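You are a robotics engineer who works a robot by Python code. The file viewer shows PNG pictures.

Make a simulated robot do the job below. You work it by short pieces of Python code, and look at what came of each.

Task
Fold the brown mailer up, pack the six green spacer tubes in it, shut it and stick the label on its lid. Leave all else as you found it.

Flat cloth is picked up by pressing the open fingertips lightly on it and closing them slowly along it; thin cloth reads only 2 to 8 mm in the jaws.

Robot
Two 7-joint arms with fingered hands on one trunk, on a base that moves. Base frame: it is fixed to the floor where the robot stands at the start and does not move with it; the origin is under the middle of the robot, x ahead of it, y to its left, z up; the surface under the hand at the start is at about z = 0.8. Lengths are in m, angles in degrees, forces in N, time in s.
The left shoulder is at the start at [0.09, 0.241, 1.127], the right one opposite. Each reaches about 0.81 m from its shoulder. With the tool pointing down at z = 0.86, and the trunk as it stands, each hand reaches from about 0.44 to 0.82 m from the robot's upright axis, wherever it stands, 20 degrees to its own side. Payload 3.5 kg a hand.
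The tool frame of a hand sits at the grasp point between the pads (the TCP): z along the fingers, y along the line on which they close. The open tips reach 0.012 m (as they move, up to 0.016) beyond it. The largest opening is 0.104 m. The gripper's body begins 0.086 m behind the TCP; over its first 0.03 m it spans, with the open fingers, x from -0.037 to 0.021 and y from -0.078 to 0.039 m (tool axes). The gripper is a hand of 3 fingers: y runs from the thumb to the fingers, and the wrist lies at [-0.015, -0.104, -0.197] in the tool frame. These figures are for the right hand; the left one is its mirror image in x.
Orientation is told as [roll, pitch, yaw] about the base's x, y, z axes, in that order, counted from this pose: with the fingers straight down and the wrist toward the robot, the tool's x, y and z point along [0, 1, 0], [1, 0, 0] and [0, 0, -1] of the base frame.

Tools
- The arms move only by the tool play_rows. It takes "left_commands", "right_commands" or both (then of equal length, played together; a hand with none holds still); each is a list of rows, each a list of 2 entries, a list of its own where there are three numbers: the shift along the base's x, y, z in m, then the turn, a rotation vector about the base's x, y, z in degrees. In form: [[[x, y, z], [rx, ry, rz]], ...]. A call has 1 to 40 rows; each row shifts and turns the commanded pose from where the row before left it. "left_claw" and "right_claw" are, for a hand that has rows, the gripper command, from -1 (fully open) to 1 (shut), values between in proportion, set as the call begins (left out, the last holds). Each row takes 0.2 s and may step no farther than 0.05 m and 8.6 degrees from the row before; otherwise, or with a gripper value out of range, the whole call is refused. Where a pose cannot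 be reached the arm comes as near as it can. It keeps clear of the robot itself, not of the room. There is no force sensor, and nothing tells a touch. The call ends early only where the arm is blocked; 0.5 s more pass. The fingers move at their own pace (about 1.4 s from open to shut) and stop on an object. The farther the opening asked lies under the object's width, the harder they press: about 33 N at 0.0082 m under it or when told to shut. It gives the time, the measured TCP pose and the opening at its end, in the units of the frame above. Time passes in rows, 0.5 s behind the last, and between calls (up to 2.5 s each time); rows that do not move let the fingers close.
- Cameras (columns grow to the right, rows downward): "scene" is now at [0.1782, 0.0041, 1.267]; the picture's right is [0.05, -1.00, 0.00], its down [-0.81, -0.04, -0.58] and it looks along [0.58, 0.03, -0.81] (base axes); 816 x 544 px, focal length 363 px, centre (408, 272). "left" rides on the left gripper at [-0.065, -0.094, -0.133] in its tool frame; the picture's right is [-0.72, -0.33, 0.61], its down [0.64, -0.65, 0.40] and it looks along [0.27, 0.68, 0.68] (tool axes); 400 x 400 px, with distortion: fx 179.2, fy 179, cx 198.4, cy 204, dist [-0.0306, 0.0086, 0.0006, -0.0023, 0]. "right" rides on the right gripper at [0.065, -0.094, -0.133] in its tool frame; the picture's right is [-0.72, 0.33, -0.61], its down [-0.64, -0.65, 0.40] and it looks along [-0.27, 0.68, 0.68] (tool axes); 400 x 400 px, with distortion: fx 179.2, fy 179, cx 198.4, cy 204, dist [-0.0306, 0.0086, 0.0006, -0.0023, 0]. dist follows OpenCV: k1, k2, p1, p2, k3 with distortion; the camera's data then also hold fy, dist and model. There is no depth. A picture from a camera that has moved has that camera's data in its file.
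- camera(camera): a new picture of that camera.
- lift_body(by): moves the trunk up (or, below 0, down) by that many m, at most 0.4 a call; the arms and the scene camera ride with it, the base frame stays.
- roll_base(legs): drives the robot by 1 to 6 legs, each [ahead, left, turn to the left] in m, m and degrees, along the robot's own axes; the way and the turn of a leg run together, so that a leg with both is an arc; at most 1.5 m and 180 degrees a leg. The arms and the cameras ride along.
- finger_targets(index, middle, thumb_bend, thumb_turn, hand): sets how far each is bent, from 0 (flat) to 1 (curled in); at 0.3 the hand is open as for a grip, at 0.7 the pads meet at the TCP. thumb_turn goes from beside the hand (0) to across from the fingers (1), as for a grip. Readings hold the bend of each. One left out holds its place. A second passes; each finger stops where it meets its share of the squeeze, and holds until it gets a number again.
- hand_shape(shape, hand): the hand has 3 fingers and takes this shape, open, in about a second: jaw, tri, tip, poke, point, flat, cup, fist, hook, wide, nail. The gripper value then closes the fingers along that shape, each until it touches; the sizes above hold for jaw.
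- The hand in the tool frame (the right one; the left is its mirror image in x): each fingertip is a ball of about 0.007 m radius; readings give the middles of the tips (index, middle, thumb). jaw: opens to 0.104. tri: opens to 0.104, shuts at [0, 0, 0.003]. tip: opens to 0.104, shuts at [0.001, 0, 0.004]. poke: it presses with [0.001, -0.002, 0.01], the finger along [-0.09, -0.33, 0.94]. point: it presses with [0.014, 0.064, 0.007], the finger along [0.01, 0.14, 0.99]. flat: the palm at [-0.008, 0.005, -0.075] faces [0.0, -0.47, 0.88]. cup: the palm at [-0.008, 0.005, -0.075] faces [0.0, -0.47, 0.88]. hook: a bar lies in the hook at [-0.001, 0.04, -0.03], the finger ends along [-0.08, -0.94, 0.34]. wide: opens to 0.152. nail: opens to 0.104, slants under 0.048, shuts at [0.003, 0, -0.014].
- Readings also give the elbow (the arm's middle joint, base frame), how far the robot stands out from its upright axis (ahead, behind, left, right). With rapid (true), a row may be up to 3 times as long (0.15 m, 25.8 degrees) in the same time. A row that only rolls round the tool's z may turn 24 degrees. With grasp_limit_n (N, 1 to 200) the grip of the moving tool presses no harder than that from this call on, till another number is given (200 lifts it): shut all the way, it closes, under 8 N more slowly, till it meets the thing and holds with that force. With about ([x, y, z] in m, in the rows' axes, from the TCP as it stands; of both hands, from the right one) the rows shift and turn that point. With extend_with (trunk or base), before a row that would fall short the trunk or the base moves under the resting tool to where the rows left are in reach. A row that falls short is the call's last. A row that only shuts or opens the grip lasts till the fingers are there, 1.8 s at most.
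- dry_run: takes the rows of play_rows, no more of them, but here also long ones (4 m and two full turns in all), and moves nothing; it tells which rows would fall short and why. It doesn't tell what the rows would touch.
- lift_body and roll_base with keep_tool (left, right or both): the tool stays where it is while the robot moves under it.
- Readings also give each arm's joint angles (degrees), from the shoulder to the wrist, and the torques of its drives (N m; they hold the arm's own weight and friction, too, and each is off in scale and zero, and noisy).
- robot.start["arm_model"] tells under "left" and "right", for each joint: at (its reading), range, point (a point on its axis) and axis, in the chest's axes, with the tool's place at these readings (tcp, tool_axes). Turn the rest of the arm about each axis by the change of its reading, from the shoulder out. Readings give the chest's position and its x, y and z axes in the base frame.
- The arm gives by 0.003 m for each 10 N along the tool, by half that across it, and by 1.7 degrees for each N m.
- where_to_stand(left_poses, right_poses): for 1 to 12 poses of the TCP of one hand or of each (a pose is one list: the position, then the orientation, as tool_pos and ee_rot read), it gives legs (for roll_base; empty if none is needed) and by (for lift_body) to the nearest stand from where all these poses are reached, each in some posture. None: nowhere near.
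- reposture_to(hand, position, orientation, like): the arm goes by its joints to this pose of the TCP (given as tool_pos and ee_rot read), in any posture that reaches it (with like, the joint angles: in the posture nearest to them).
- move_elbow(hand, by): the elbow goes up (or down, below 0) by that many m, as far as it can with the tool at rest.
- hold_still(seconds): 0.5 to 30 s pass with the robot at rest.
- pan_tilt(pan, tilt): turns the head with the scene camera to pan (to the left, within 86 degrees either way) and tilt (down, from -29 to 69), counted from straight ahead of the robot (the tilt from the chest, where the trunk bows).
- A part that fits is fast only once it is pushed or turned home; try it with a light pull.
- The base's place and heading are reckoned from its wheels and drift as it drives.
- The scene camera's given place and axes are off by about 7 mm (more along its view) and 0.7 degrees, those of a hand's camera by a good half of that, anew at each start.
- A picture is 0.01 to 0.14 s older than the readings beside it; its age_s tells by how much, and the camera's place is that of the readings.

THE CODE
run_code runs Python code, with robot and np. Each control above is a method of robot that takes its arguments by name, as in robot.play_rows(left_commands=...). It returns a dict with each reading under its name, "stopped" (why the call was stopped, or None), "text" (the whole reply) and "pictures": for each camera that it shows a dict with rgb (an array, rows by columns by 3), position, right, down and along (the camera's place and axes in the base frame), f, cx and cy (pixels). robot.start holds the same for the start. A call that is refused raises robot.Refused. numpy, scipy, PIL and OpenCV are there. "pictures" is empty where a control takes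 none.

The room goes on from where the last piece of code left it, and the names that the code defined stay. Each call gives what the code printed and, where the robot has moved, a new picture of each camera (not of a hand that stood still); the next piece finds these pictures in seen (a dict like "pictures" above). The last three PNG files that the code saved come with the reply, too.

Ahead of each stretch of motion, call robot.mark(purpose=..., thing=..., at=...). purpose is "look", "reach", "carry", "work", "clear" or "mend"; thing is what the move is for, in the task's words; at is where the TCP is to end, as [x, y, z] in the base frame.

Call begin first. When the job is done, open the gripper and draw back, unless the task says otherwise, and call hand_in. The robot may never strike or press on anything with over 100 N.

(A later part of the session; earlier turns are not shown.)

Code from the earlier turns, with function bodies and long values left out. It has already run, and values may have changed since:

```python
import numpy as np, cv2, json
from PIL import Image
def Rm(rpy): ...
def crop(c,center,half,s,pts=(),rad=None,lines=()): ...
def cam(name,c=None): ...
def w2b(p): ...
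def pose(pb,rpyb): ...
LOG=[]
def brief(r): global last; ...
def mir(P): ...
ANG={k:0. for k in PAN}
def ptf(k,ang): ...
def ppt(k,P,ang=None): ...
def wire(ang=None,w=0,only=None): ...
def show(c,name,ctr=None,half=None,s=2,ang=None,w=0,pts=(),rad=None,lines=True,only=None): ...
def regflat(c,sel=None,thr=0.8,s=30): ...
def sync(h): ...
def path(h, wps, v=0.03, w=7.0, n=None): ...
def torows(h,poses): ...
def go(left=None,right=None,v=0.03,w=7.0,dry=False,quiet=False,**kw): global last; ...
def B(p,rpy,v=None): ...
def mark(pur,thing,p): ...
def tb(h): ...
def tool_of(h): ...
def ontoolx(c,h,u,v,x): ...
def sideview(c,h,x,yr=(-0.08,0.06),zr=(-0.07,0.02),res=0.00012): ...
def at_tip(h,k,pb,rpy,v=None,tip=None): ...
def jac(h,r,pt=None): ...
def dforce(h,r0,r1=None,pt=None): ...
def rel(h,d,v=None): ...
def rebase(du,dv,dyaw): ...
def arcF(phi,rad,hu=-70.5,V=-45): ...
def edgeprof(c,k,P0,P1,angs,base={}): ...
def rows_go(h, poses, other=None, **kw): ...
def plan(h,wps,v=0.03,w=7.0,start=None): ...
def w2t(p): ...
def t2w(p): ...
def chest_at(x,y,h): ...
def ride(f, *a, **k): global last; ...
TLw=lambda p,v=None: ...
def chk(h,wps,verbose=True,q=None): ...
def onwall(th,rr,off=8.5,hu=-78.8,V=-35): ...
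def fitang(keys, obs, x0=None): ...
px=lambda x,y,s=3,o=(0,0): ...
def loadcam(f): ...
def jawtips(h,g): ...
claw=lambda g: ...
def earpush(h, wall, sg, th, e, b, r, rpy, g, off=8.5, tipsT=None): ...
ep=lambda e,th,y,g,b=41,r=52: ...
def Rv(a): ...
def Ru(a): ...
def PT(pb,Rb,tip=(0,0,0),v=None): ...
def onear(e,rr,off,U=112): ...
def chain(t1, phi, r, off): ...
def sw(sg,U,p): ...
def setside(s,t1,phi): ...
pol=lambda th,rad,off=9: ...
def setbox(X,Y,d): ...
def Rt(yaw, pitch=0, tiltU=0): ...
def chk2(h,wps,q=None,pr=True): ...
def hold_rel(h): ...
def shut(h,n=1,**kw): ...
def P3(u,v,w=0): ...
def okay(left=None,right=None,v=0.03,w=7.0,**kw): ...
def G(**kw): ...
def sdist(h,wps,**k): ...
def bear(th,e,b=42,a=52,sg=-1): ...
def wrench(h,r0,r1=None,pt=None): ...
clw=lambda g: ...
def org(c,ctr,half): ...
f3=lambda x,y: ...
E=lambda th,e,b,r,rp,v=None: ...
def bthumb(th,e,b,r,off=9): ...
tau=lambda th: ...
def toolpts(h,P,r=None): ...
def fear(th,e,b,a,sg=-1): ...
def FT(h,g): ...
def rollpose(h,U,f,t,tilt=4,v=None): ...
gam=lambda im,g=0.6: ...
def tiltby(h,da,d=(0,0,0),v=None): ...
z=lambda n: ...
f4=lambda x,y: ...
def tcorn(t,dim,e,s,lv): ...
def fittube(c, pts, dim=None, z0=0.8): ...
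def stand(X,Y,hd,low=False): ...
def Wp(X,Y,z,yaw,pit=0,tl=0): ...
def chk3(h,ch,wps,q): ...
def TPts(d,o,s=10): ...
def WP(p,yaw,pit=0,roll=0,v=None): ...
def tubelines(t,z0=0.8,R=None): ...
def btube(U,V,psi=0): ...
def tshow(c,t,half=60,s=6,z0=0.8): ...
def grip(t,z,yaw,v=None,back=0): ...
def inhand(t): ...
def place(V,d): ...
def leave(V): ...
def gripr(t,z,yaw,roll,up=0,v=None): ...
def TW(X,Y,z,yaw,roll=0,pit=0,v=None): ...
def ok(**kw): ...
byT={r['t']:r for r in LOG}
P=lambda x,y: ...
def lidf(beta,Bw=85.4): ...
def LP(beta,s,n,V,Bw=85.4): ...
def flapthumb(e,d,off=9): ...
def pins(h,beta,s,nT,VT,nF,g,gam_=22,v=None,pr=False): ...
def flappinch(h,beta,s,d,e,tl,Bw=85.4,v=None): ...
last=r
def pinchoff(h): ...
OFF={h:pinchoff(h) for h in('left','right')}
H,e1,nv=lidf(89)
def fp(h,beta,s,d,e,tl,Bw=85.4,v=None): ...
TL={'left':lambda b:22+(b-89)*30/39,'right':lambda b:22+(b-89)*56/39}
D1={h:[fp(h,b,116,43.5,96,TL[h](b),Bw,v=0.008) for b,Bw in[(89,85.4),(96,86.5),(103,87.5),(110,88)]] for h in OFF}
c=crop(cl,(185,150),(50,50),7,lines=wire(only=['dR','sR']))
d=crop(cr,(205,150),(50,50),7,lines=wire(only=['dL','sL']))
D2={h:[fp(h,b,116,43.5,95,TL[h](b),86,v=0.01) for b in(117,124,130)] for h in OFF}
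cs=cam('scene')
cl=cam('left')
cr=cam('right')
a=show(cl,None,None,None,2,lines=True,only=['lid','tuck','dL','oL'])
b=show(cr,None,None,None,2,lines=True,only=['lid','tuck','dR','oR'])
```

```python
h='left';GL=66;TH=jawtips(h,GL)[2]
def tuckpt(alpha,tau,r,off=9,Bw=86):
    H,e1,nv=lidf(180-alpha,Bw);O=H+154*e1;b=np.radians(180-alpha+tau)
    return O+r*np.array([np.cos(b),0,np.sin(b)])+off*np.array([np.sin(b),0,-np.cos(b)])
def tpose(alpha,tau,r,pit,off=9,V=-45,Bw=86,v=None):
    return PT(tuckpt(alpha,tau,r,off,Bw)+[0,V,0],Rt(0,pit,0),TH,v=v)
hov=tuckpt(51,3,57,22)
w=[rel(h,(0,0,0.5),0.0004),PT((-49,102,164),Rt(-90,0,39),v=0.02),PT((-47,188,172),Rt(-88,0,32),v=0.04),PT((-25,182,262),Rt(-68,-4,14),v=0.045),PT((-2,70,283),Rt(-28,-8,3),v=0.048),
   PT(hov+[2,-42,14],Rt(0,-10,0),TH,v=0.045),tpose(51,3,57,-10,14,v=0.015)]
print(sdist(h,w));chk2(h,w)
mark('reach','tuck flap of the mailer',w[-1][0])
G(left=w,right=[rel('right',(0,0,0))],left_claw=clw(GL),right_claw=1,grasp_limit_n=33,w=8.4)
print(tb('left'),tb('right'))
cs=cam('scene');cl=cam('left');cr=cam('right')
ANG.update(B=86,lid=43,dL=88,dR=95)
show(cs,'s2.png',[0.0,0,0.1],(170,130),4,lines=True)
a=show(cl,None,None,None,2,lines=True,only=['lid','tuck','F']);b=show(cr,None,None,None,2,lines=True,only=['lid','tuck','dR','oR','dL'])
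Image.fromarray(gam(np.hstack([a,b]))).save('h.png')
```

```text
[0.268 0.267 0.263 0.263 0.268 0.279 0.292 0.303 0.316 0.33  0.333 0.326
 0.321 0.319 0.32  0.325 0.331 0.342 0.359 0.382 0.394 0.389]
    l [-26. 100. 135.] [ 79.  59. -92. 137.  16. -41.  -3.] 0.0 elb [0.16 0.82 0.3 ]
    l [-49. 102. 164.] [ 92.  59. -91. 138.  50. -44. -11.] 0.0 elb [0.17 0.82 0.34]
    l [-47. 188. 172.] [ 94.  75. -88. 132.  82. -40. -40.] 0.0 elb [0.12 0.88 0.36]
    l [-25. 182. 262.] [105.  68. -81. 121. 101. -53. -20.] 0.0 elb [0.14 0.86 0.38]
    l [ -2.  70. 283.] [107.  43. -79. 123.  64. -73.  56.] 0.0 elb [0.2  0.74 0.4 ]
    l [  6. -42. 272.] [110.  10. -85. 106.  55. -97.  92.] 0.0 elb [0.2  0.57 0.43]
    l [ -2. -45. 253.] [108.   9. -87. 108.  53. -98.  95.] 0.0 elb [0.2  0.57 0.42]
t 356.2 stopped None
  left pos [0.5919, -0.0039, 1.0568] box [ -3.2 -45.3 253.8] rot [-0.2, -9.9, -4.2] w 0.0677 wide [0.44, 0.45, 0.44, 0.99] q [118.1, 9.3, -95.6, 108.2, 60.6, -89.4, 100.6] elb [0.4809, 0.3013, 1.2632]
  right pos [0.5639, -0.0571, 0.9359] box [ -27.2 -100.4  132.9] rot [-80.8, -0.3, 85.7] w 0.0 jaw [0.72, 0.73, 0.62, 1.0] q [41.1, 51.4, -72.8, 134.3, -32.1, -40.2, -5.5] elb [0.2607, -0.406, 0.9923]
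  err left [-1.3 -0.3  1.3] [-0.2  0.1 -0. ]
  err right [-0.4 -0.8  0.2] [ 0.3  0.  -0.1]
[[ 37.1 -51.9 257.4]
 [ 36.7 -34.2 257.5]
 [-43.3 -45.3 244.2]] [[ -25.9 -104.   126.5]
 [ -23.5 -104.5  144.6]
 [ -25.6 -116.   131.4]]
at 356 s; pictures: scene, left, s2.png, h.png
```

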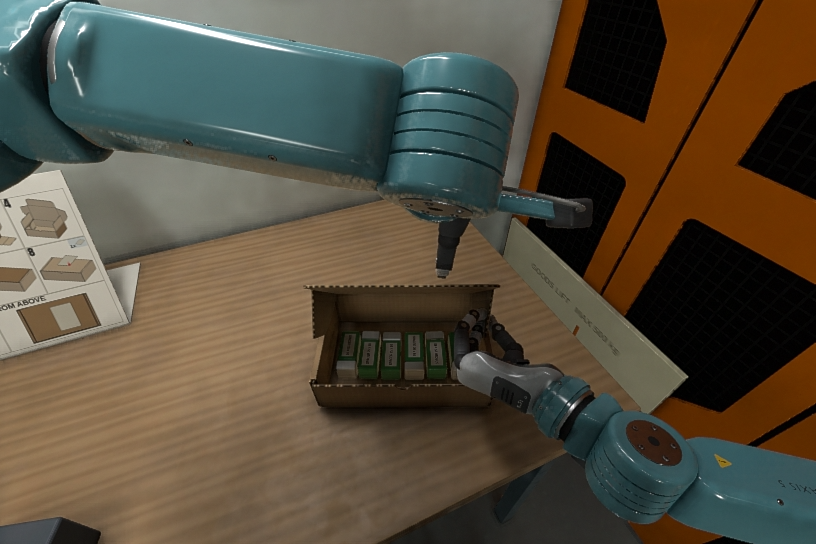

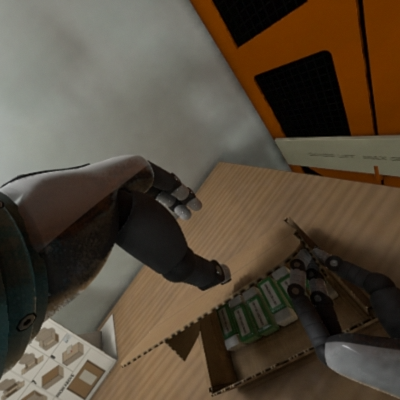

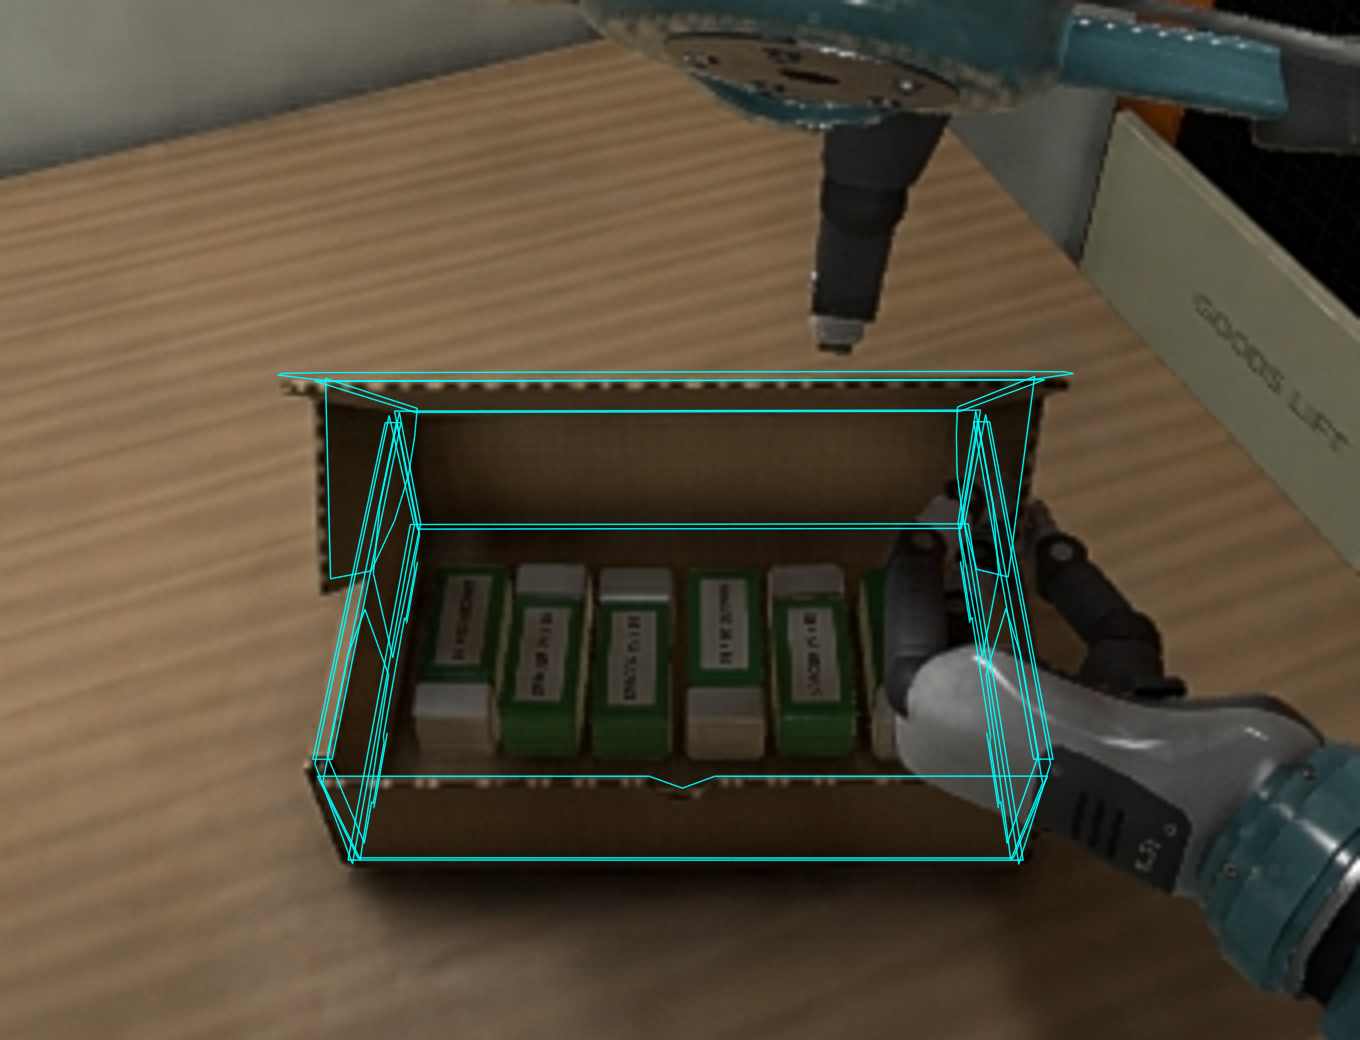

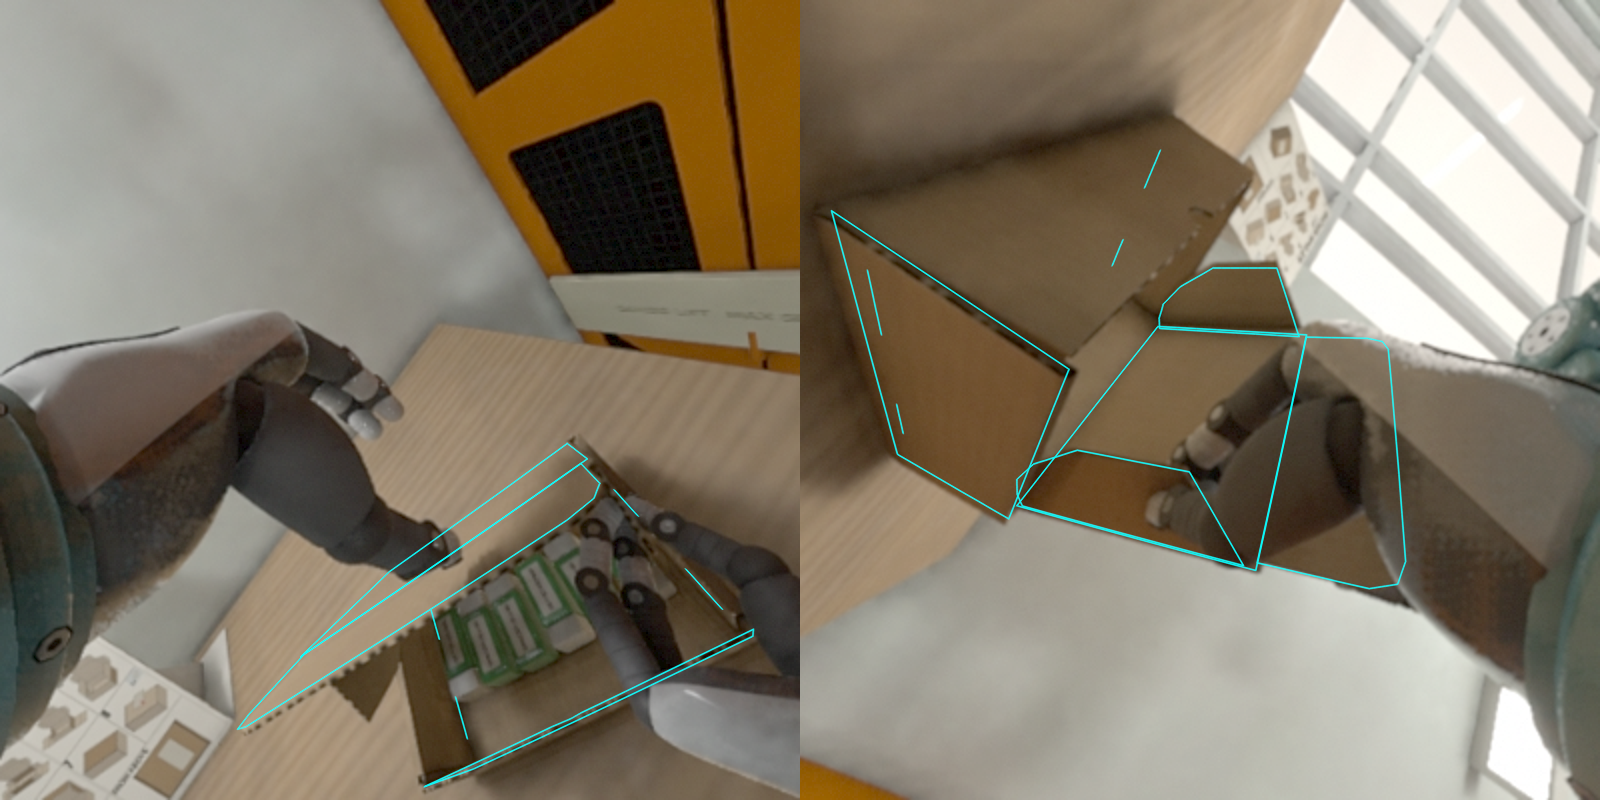

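```python
w=[tpose(a,tau,r,p,v=0.01) for a,tau,r,p in[(50,4,57,-10),(49.5,20,55,-12),(49,39,53,-14),(49,58,51,-16)]]
mark('work','crease the tuck flap',w[-1][0])
G(left=w,w=6)
print(tb('left'),tb('right'))
cs=cam('scene');cl=cam('left');cr=cam('right')
ANG.update(B=86,lid=45,tuck=58)
show(cs,'s2.png',[0.0,0,0.1],(170,130),4,lines=True)
a=show(cl,None,None,None,2,lines=True,only=['lid','tuck','F']);b=show(cr,None,None,None,2,lines=True,only=['lid','tuck','dR','oR','dL'])
Image.fromarray(gam(np.hstack([a,b]))).save('h.png')
```

```text
t 358.1 stopped None
  left pos [0.5631, -0.0012, 1.0093] box [-32.1 -44.7 206.3] rot [-0.3, -16.1, -4.0] w 0.0673 wide [0.44, 0.45, 0.44, 0.99] q [115.9, 6.5, -102.3, 118.3, 50.7, -93.9, 114.8] elb [0.4868, 0.2851, 1.2462]
  right pos [0.5659, -0.0559, 0.9341] box [-25.3 -99.  131.1] rot [-80.8, -0.4, 85.8] w 0.0 jaw [0.72, 0.73, 0.62, 1.0] q [41.4, 51.5, -72.8, 134.7, -31.8, -40.4, -5.7] elb [0.2598, -0.4083, 0.9892]
  err left [-0.8  0.3  4. ] [-0.3 -0.1  0.1]
[[  7.6 -51.2 214.2]
 [  7.1 -33.5 214.2]
 [-69.9 -44.3 192. ]] [[ -24.2 -102.7  126.6]
 [ -21.6 -103.2  142.8]
 [ -23.8 -114.7  128.7]]
at 358 s; pictures: scene, left, s2.png, h.png
```

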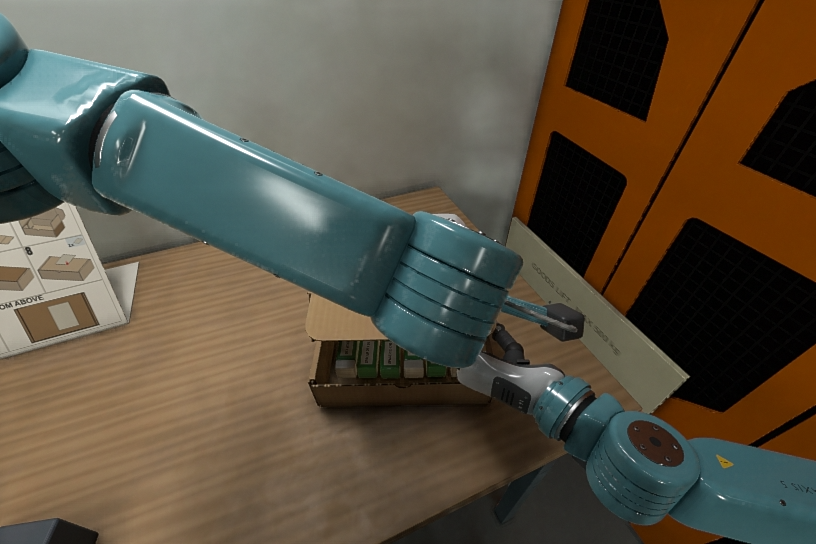

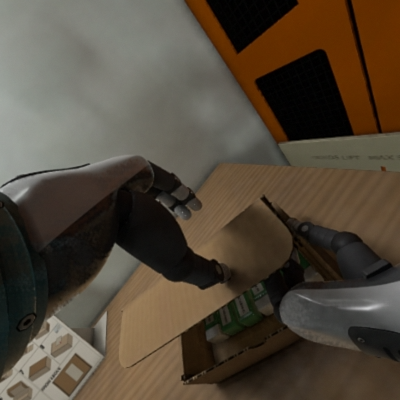

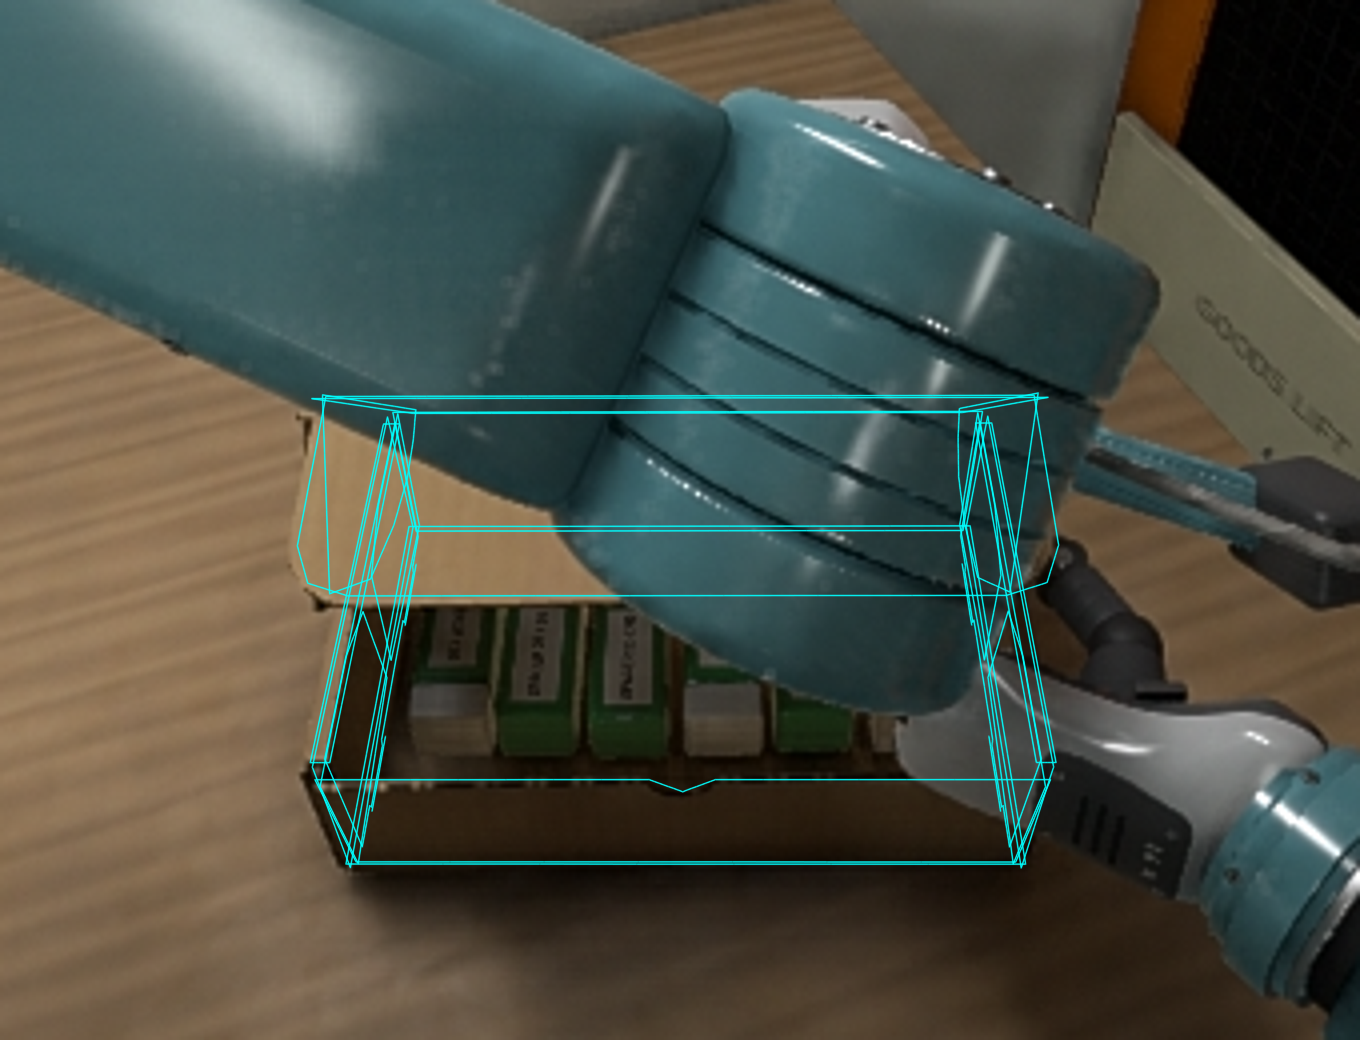

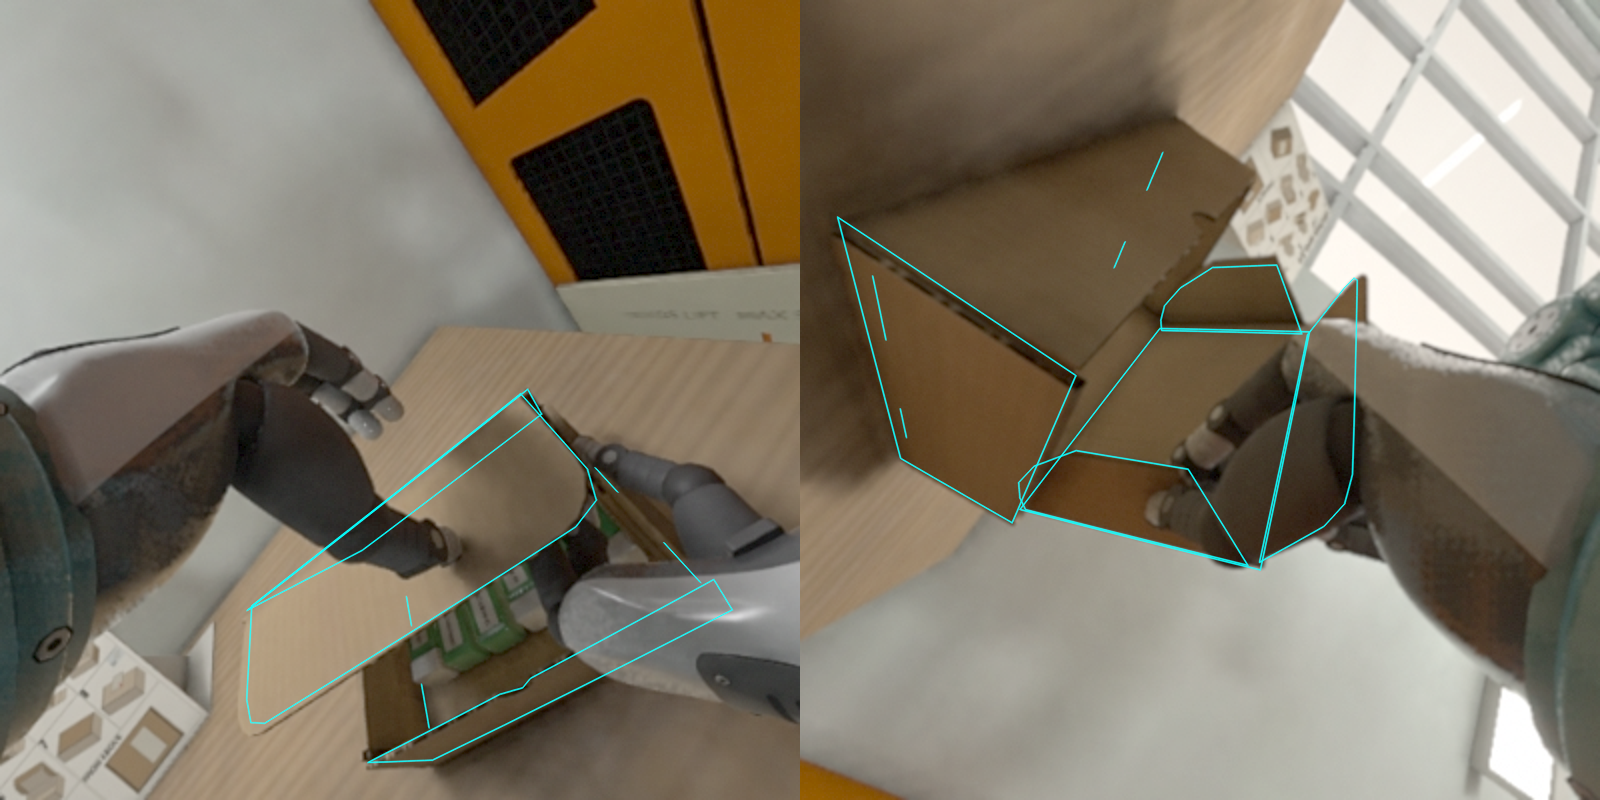

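```python
h='right';rebase(0,1.5,0);ft=FT(h,58);Rs=Rt(75,-25,0)
w=[rel(h,(0,0,-0.5),0.0004),PT((-64,-103,125),Rt(90,0,79),v=0.022),PT((-60,-192,120),Rt(88,-3,70),v=0.04),PT((45,-203,95),Rt(80,-16,30),v=0.048),
   PT((128,-135,68),Rt(75,-25,5),ft,v=0.045),PT((116,-100,55),Rs,ft,v=0.03),PT((101.5,-99,55),Rs,ft,v=0.012)]
print(sdist(h,w));chk2(h,w)
mark('reach','back wall of the mailer (backstop)',w[-1][0])
G(right=w,right_claw=claw(58),w=8.4)
print(tb('left'),tb('right'))
cs=cam('scene');cl=cam('left');cr=cam('right')
ANG.update(B=86,lid=47,tuck=53,dR=88)
show(cs,'s2.png',[0.0,0,0.1],(170,130),4,lines=True)
a=show(cl,None,None,None,2,lines=True,only=['lid','tuck','F']);b=show(cr,None,None,None,2,lines=True,only=['lid','tuck','dR','oR','B'])
Image.fromarray(gam(np.hstack([a,b]))).save('h.png')
```

```text
[0.276 0.276 0.266 0.253 0.246 0.249 0.261 0.28  0.304 0.33  0.359 0.39
 0.422 0.454 0.487 0.52  0.53  0.526 0.515]
    r [ -27. -101.  132.] [ 42.  51. -73. 135. -31. -41.  -6.] 0.0 elb [-0.24 -0.03  0.19]
    r [ -64. -103.  125.] [ 37.  53. -75. 140. -34. -45.  -7.] 0.0 elb [-0.26 -0.03  0.19]
    r [ -60. -192.  120.] [ 35.  76. -66. 140. -34. -24.  15.] 0.0 elb [-0.33 -0.07  0.28]
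    r [  45. -203.   95.] [ 85.  63. -96. 102. -41.  21.  79.] 0.0 elb [-0.22 -0.08  0.32]
    r [ 118. -168.   55.] [ 80.  38. -91.  60. -27.  47.  84.] 0.0 elb [-0.11 -0.03  0.28]
    r [ 105. -133.   43.] [ 81.  35. -94.  61. -27.  44.  90.] 0.0 elb [-0.1  -0.02  0.28]
    r [  90. -132.   43.] [ 81.  38. -94.  67. -28.  41.  91.] 0.0 elb [-0.11 -0.02  0.28]
t 363.2 stopped None
  left pos [0.5627, -0.0019, 1.0075] box [-32.4 -46.9 204.5] rot [-0.3, -16.0, -4.0] w 0.0657 wide [0.44, 0.45, 0.46, 0.99] q [115.3, 6.3, -102.9, 118.2, 50.2, -93.7, 115.1] elb [0.4863, 0.2836, 1.2447]
  right pos [0.6794, -0.0962, 0.846] box [  90.9 -132.4   43. ] rot [0.1, -25.2, 70.6] w 0.0579 jaw [0.48, 0.48, 0.48, 1.0] q [97.2, 31.8, -128.8, 65.8, 16.2, 39.5, 65.4] elb [0.4165, -0.3373, 1.1398]
  err right [ 0.7 -0.9 -0.4] [ 0.2  0.  -0.2]
[[  7.3 -53.4 212.4]
 [  6.8 -35.7 212.4]
 [-70.3 -46.5 190.3]] [[  94.8  -97.6   54.8]
 [ 111.3 -102.7   54.3]
 [  82.5 -164.2   24.5]]
at 363 s; pictures: scene, right, s2.png, h.png
```

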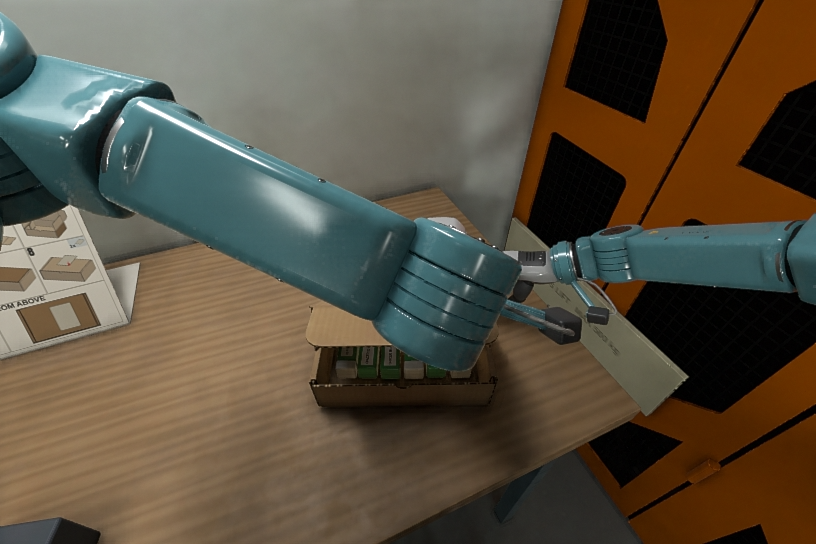

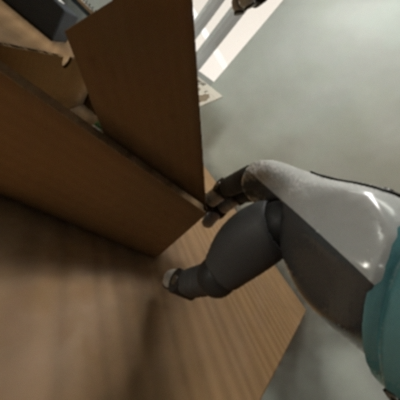

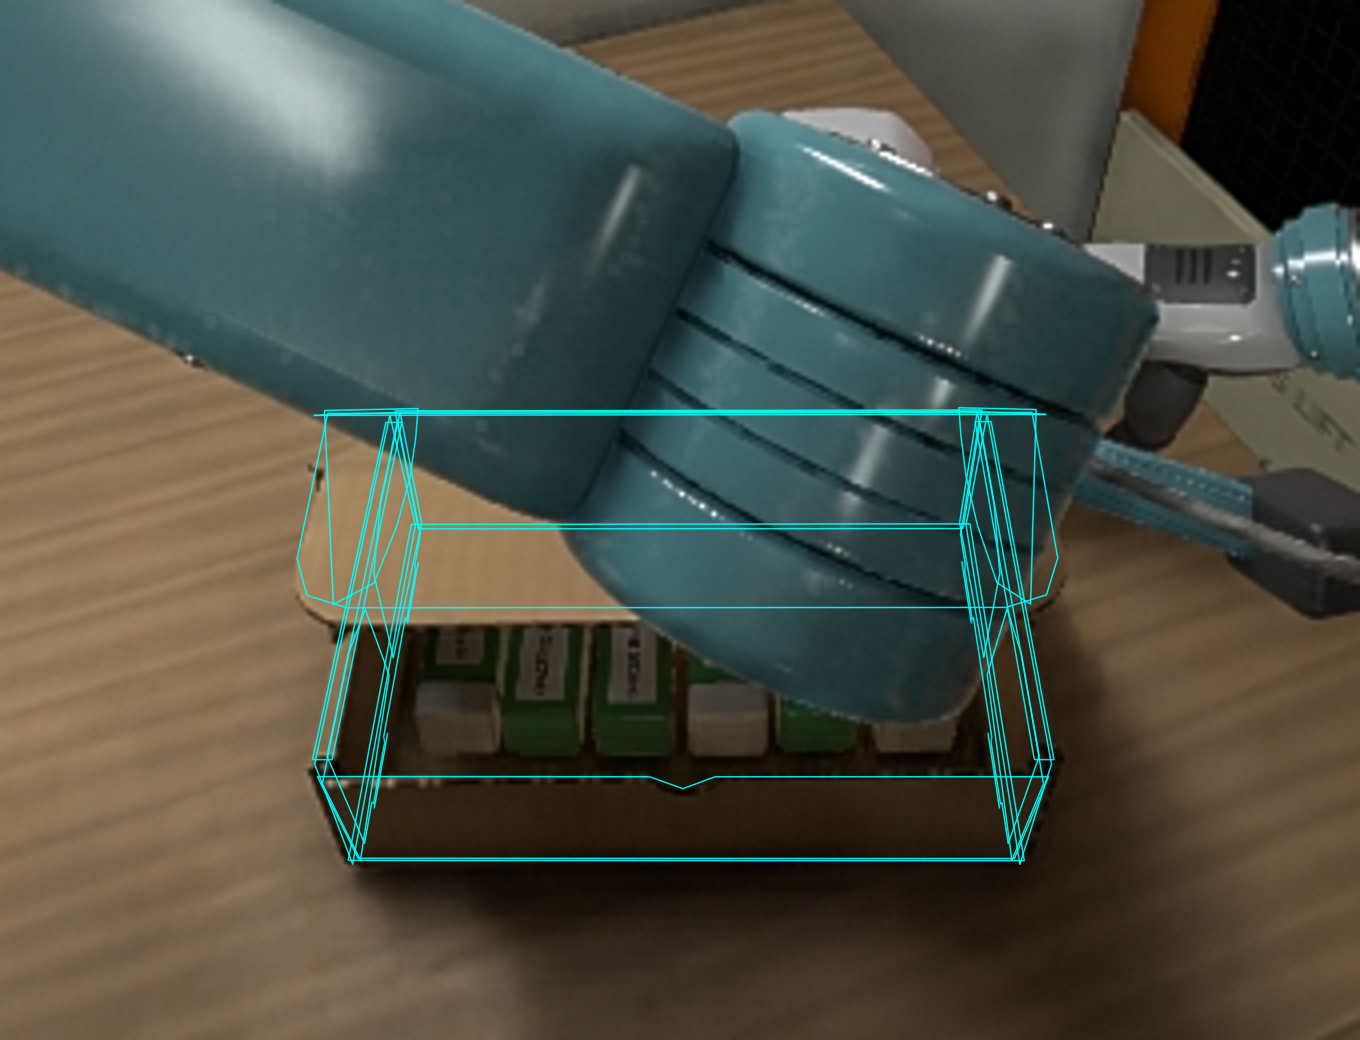

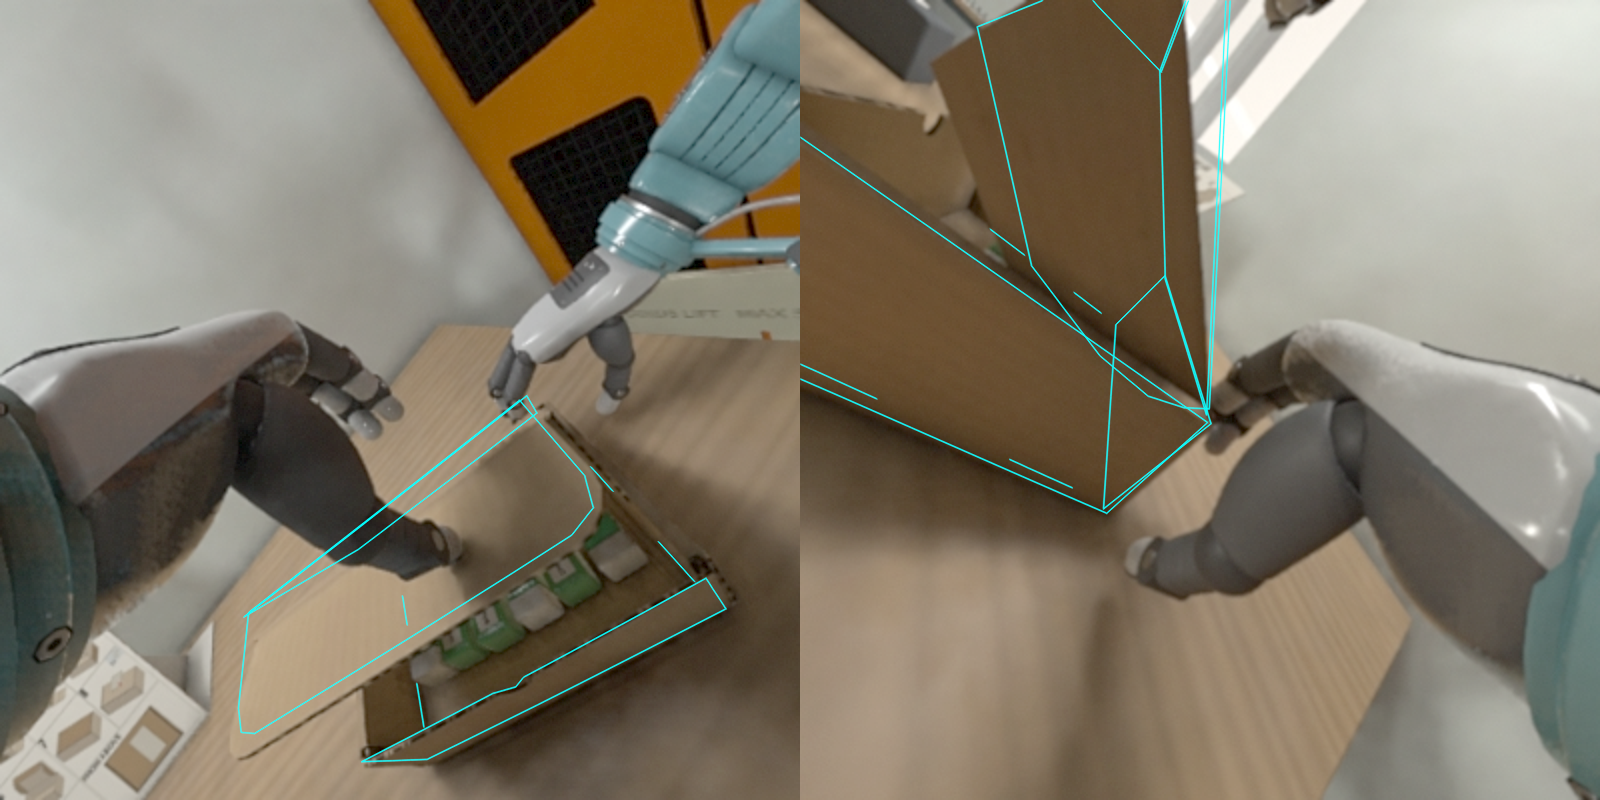

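```python
o=org(cs,[0.0,0,0.1],(170,130));P=lambda x,y:np.array(px(x,y,4,o));Q=lambda x,y:np.array(px(x,y,2,(0,0)))
obs=[(cr,'dR',(277,-178,-3),Q(134,62)),(cs,'lid',(305.7,114,-3),P(310,466)),(cs,'tuck',(373,93,-1.5),P(338,622)),(cs,'F',(-151.7,122.3,-1.5),P(320,783)),(cs,'F',(-151.7,-122.3,-1.5),P(1052,780)),(cr,'oR',(79.5,-125.5,-3),Q(306,514))]
f,res=fitang(['lid','tuck','du','dv','dyaw'],obs,[54,36,0,0,0]);print(f,res)
rebase(f['du'],f['dv'],f['dyaw']);ANG.update(lid=f['lid'],tuck=f['tuck'])
al=180-86-f['lid'];H,e1,nv=lidf(180-al,86);O=H+154*e1;b=np.radians(180-al+f['tuck']);d=tb('left')[2]-O
print('alpha',al,'hinge',O,'thumb r,off',d@[np.cos(b),0,np.sin(b)],d@[np.sin(b),0,-np.cos(b)],tb('right'))
a=show(cl,None,None,None,2,lines=True,only=['lid','tuck','F']);b=show(cr,None,None,None,2,lines=True,only=['lid','tuck','dR','oR','B'])
Image.fromarray(gam(np.hstack([a,b]))).save('h.png')
# thumb tip against bend, from the log
S=sorted({(r['left_bend'][2],round(r['left_fingertips'][2][1],3),round(r['left_fingertips'][2][2],3)) for r in LOG if r['left_bend'][3]>0.95 and r['left_shape'] in('wide','jaw')});print(S[::6])
S=sorted({(r['left_bend'][0],round(r['left_fingertips'][0][1],3),round(r['left_fingertips'][0][2],3)) for r in LOG if r['left_shape'] in('wide','jaw')});print(S[::6])
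print(wrench('left',byT.get(356.2,[r for r in LOG if r['t']==356.2][0]),[r for r in LOG if r['t']==358.1][0]),dforce('left',last,[r for r in LOG if r['t']==358.1][0]))
```

```text
{'lid': np.float64(52.7), 'tuck': np.float64(31.1), 'du': np.float64(-1.0), 'dv': np.float64(0.5), 'dyaw': np.float64(0.9)} [-0.6  0.1  0.4 -1.2 -0.4  0.1 -0.8  1.4 -0.3 -0.5  0.9  0.6]
alpha 41.3 hinge [-31.80942962   0.         172.86267613] thumb r,off 40.67487559969967 10.39877032990196 [[  94.3  -99.6   54.8]
 [ 110.7 -105.    54.3]
 [  80.9 -165.9   24.5]]
[(0.0, -0.085, -0.016), (0.0, -0.083, -0.016), (0.35, -0.054, 0.003), (0.38, -0.059, 0.001), (0.44, -0.042, 0.004), (0.45, -0.041, 0.004), (0.47, -0.041, 0.003), (0.58, -0.022, 0.002), (0.63, -0.013, 0.001), (0.69, -0.01, 0.003)]
[(0.14, 0.081, -0.014), (0.15, 0.082, -0.014), (0.36, 0.051, 0.005), (0.44, 0.041, 0.004), (0.5, 0.032, 0.005), (0.61, 0.019, 0.004), (0.7, 0.01, 0.002), (0.72, -0.004, 0.003)]
(array([-2.9, -3.7, -7.9]), array([ 0.61, -0.78,  0.87])) [-0.5 -0.3 -4.5]
at 363 s; pictures: h.png
```

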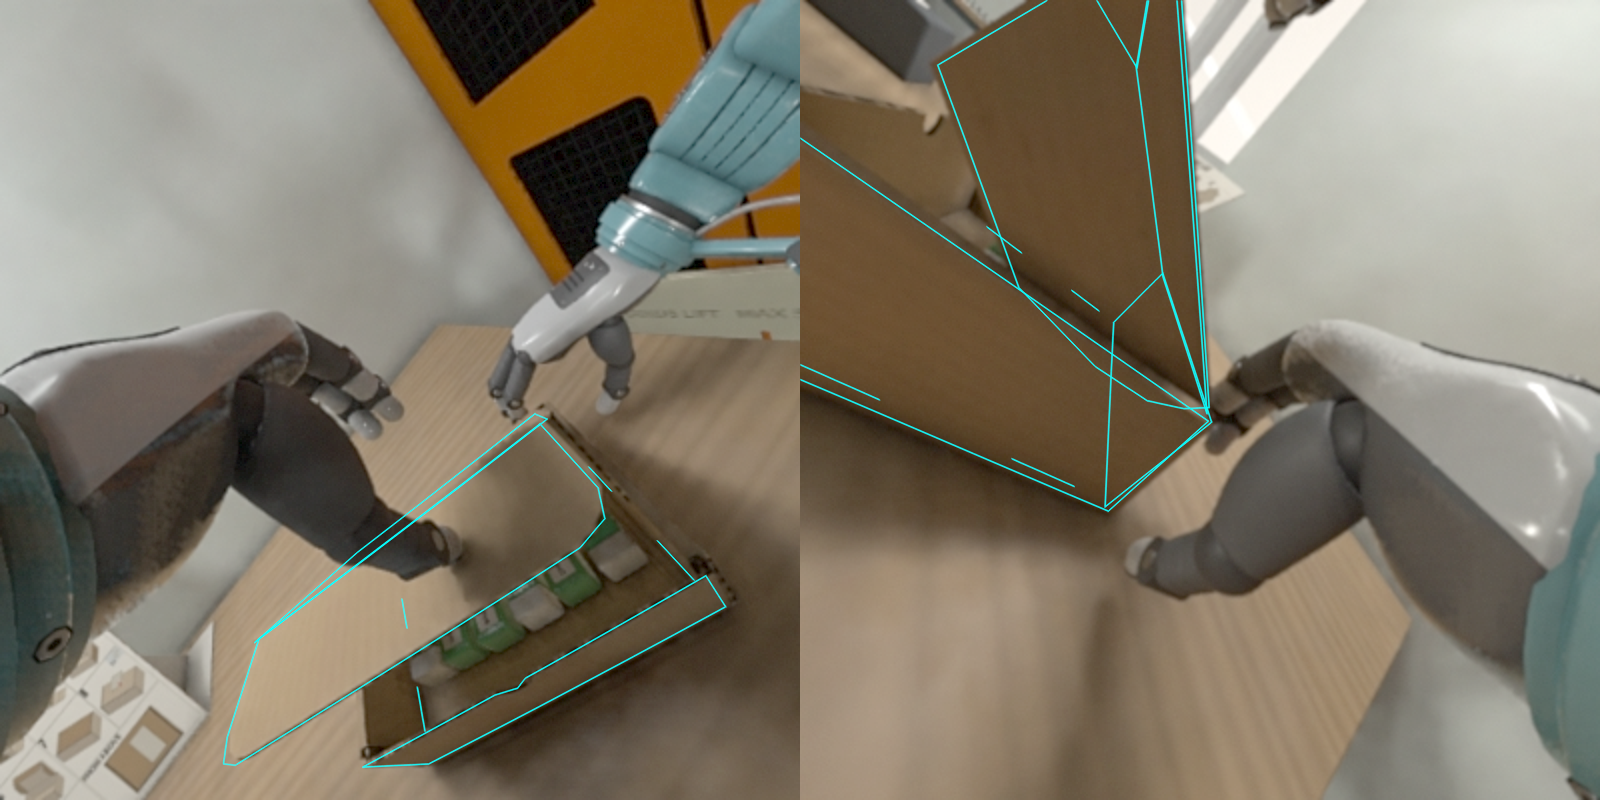

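```python
h='left';THW=np.array([0,-0.084,-0.016])
def wpose(U,Wz,pit,V=-62,v=None): return PT((U,V,Wz),Rt(0,pit,0),THW,v=v)
w=[rel(h,(0,-4,9),0.005),wpose(-119,203,-8,-56,v=0.012),wpose(-116,187,2,v=0.012)]
for x in w: print((w2b(x[0]+x[1]@THW)*1000).round())
print(sdist(h,w))
mark('reach','edge of the tuck flap',w[-1][0])
G(left=w,left_claw=-1,w=6)
print(tb('left'),tb('right'))
cs=cam('scene');cl=cam('left');cr=cam('right')
show(cs,'s2.png',[0.0,0,0.1],(170,130),4,lines=True)
a=show(cl,None,None,None,2,lines=True,only=['lid','tuck','F']);b=show(cr,None,None,None,2,lines=True,only=['lid','tuck','dR','oR','B'])
Image.fromarray(gam(np.hstack([a,b]))).save('h.png')
```

```text
[-116.  -49.  203.]
[-119.  -56.  203.]
[-116.  -62.  187.]
[0.349 0.351 0.352 0.368 0.379 0.39  0.4  ]
t 364.9 stopped None
  left pos [0.5593, -0.0177, 0.9726] box [-34.7 -62.9 169.6] rot [-0.3, 2.1, -3.2] w 0.1516 wide [0.14, 0.16, 0.0, 1.0] q [109.0, 5.6, -98.2, 104.7, 63.4, -87.0, 102.7] elb [0.4944, 0.278, 1.2144]
  right pos [0.6796, -0.0964, 0.846] box [  90.  -134.5   43. ] rot [0.1, -25.2, 70.6] w 0.058 jaw [0.47, 0.48, 0.48, 1.0] q [97.2, 31.8, -128.9, 65.7, 16.2, 39.6, 65.4] elb [0.4165, -0.3373, 1.1398]
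  err left [-2.1 -0.9  1.5] [-0.3  0.1  0.1]
[[  48.4  -68.4  180.4]
 [  49.   -50.3  180.1]
 [-118.1  -63.4  187.3]] [[  94.5  -99.8   54.8]
 [ 110.9 -105.2   54.3]
 [  81.1 -166.1   24.5]]
at 365 s; pictures: scene, left, s2.png, h.png
```

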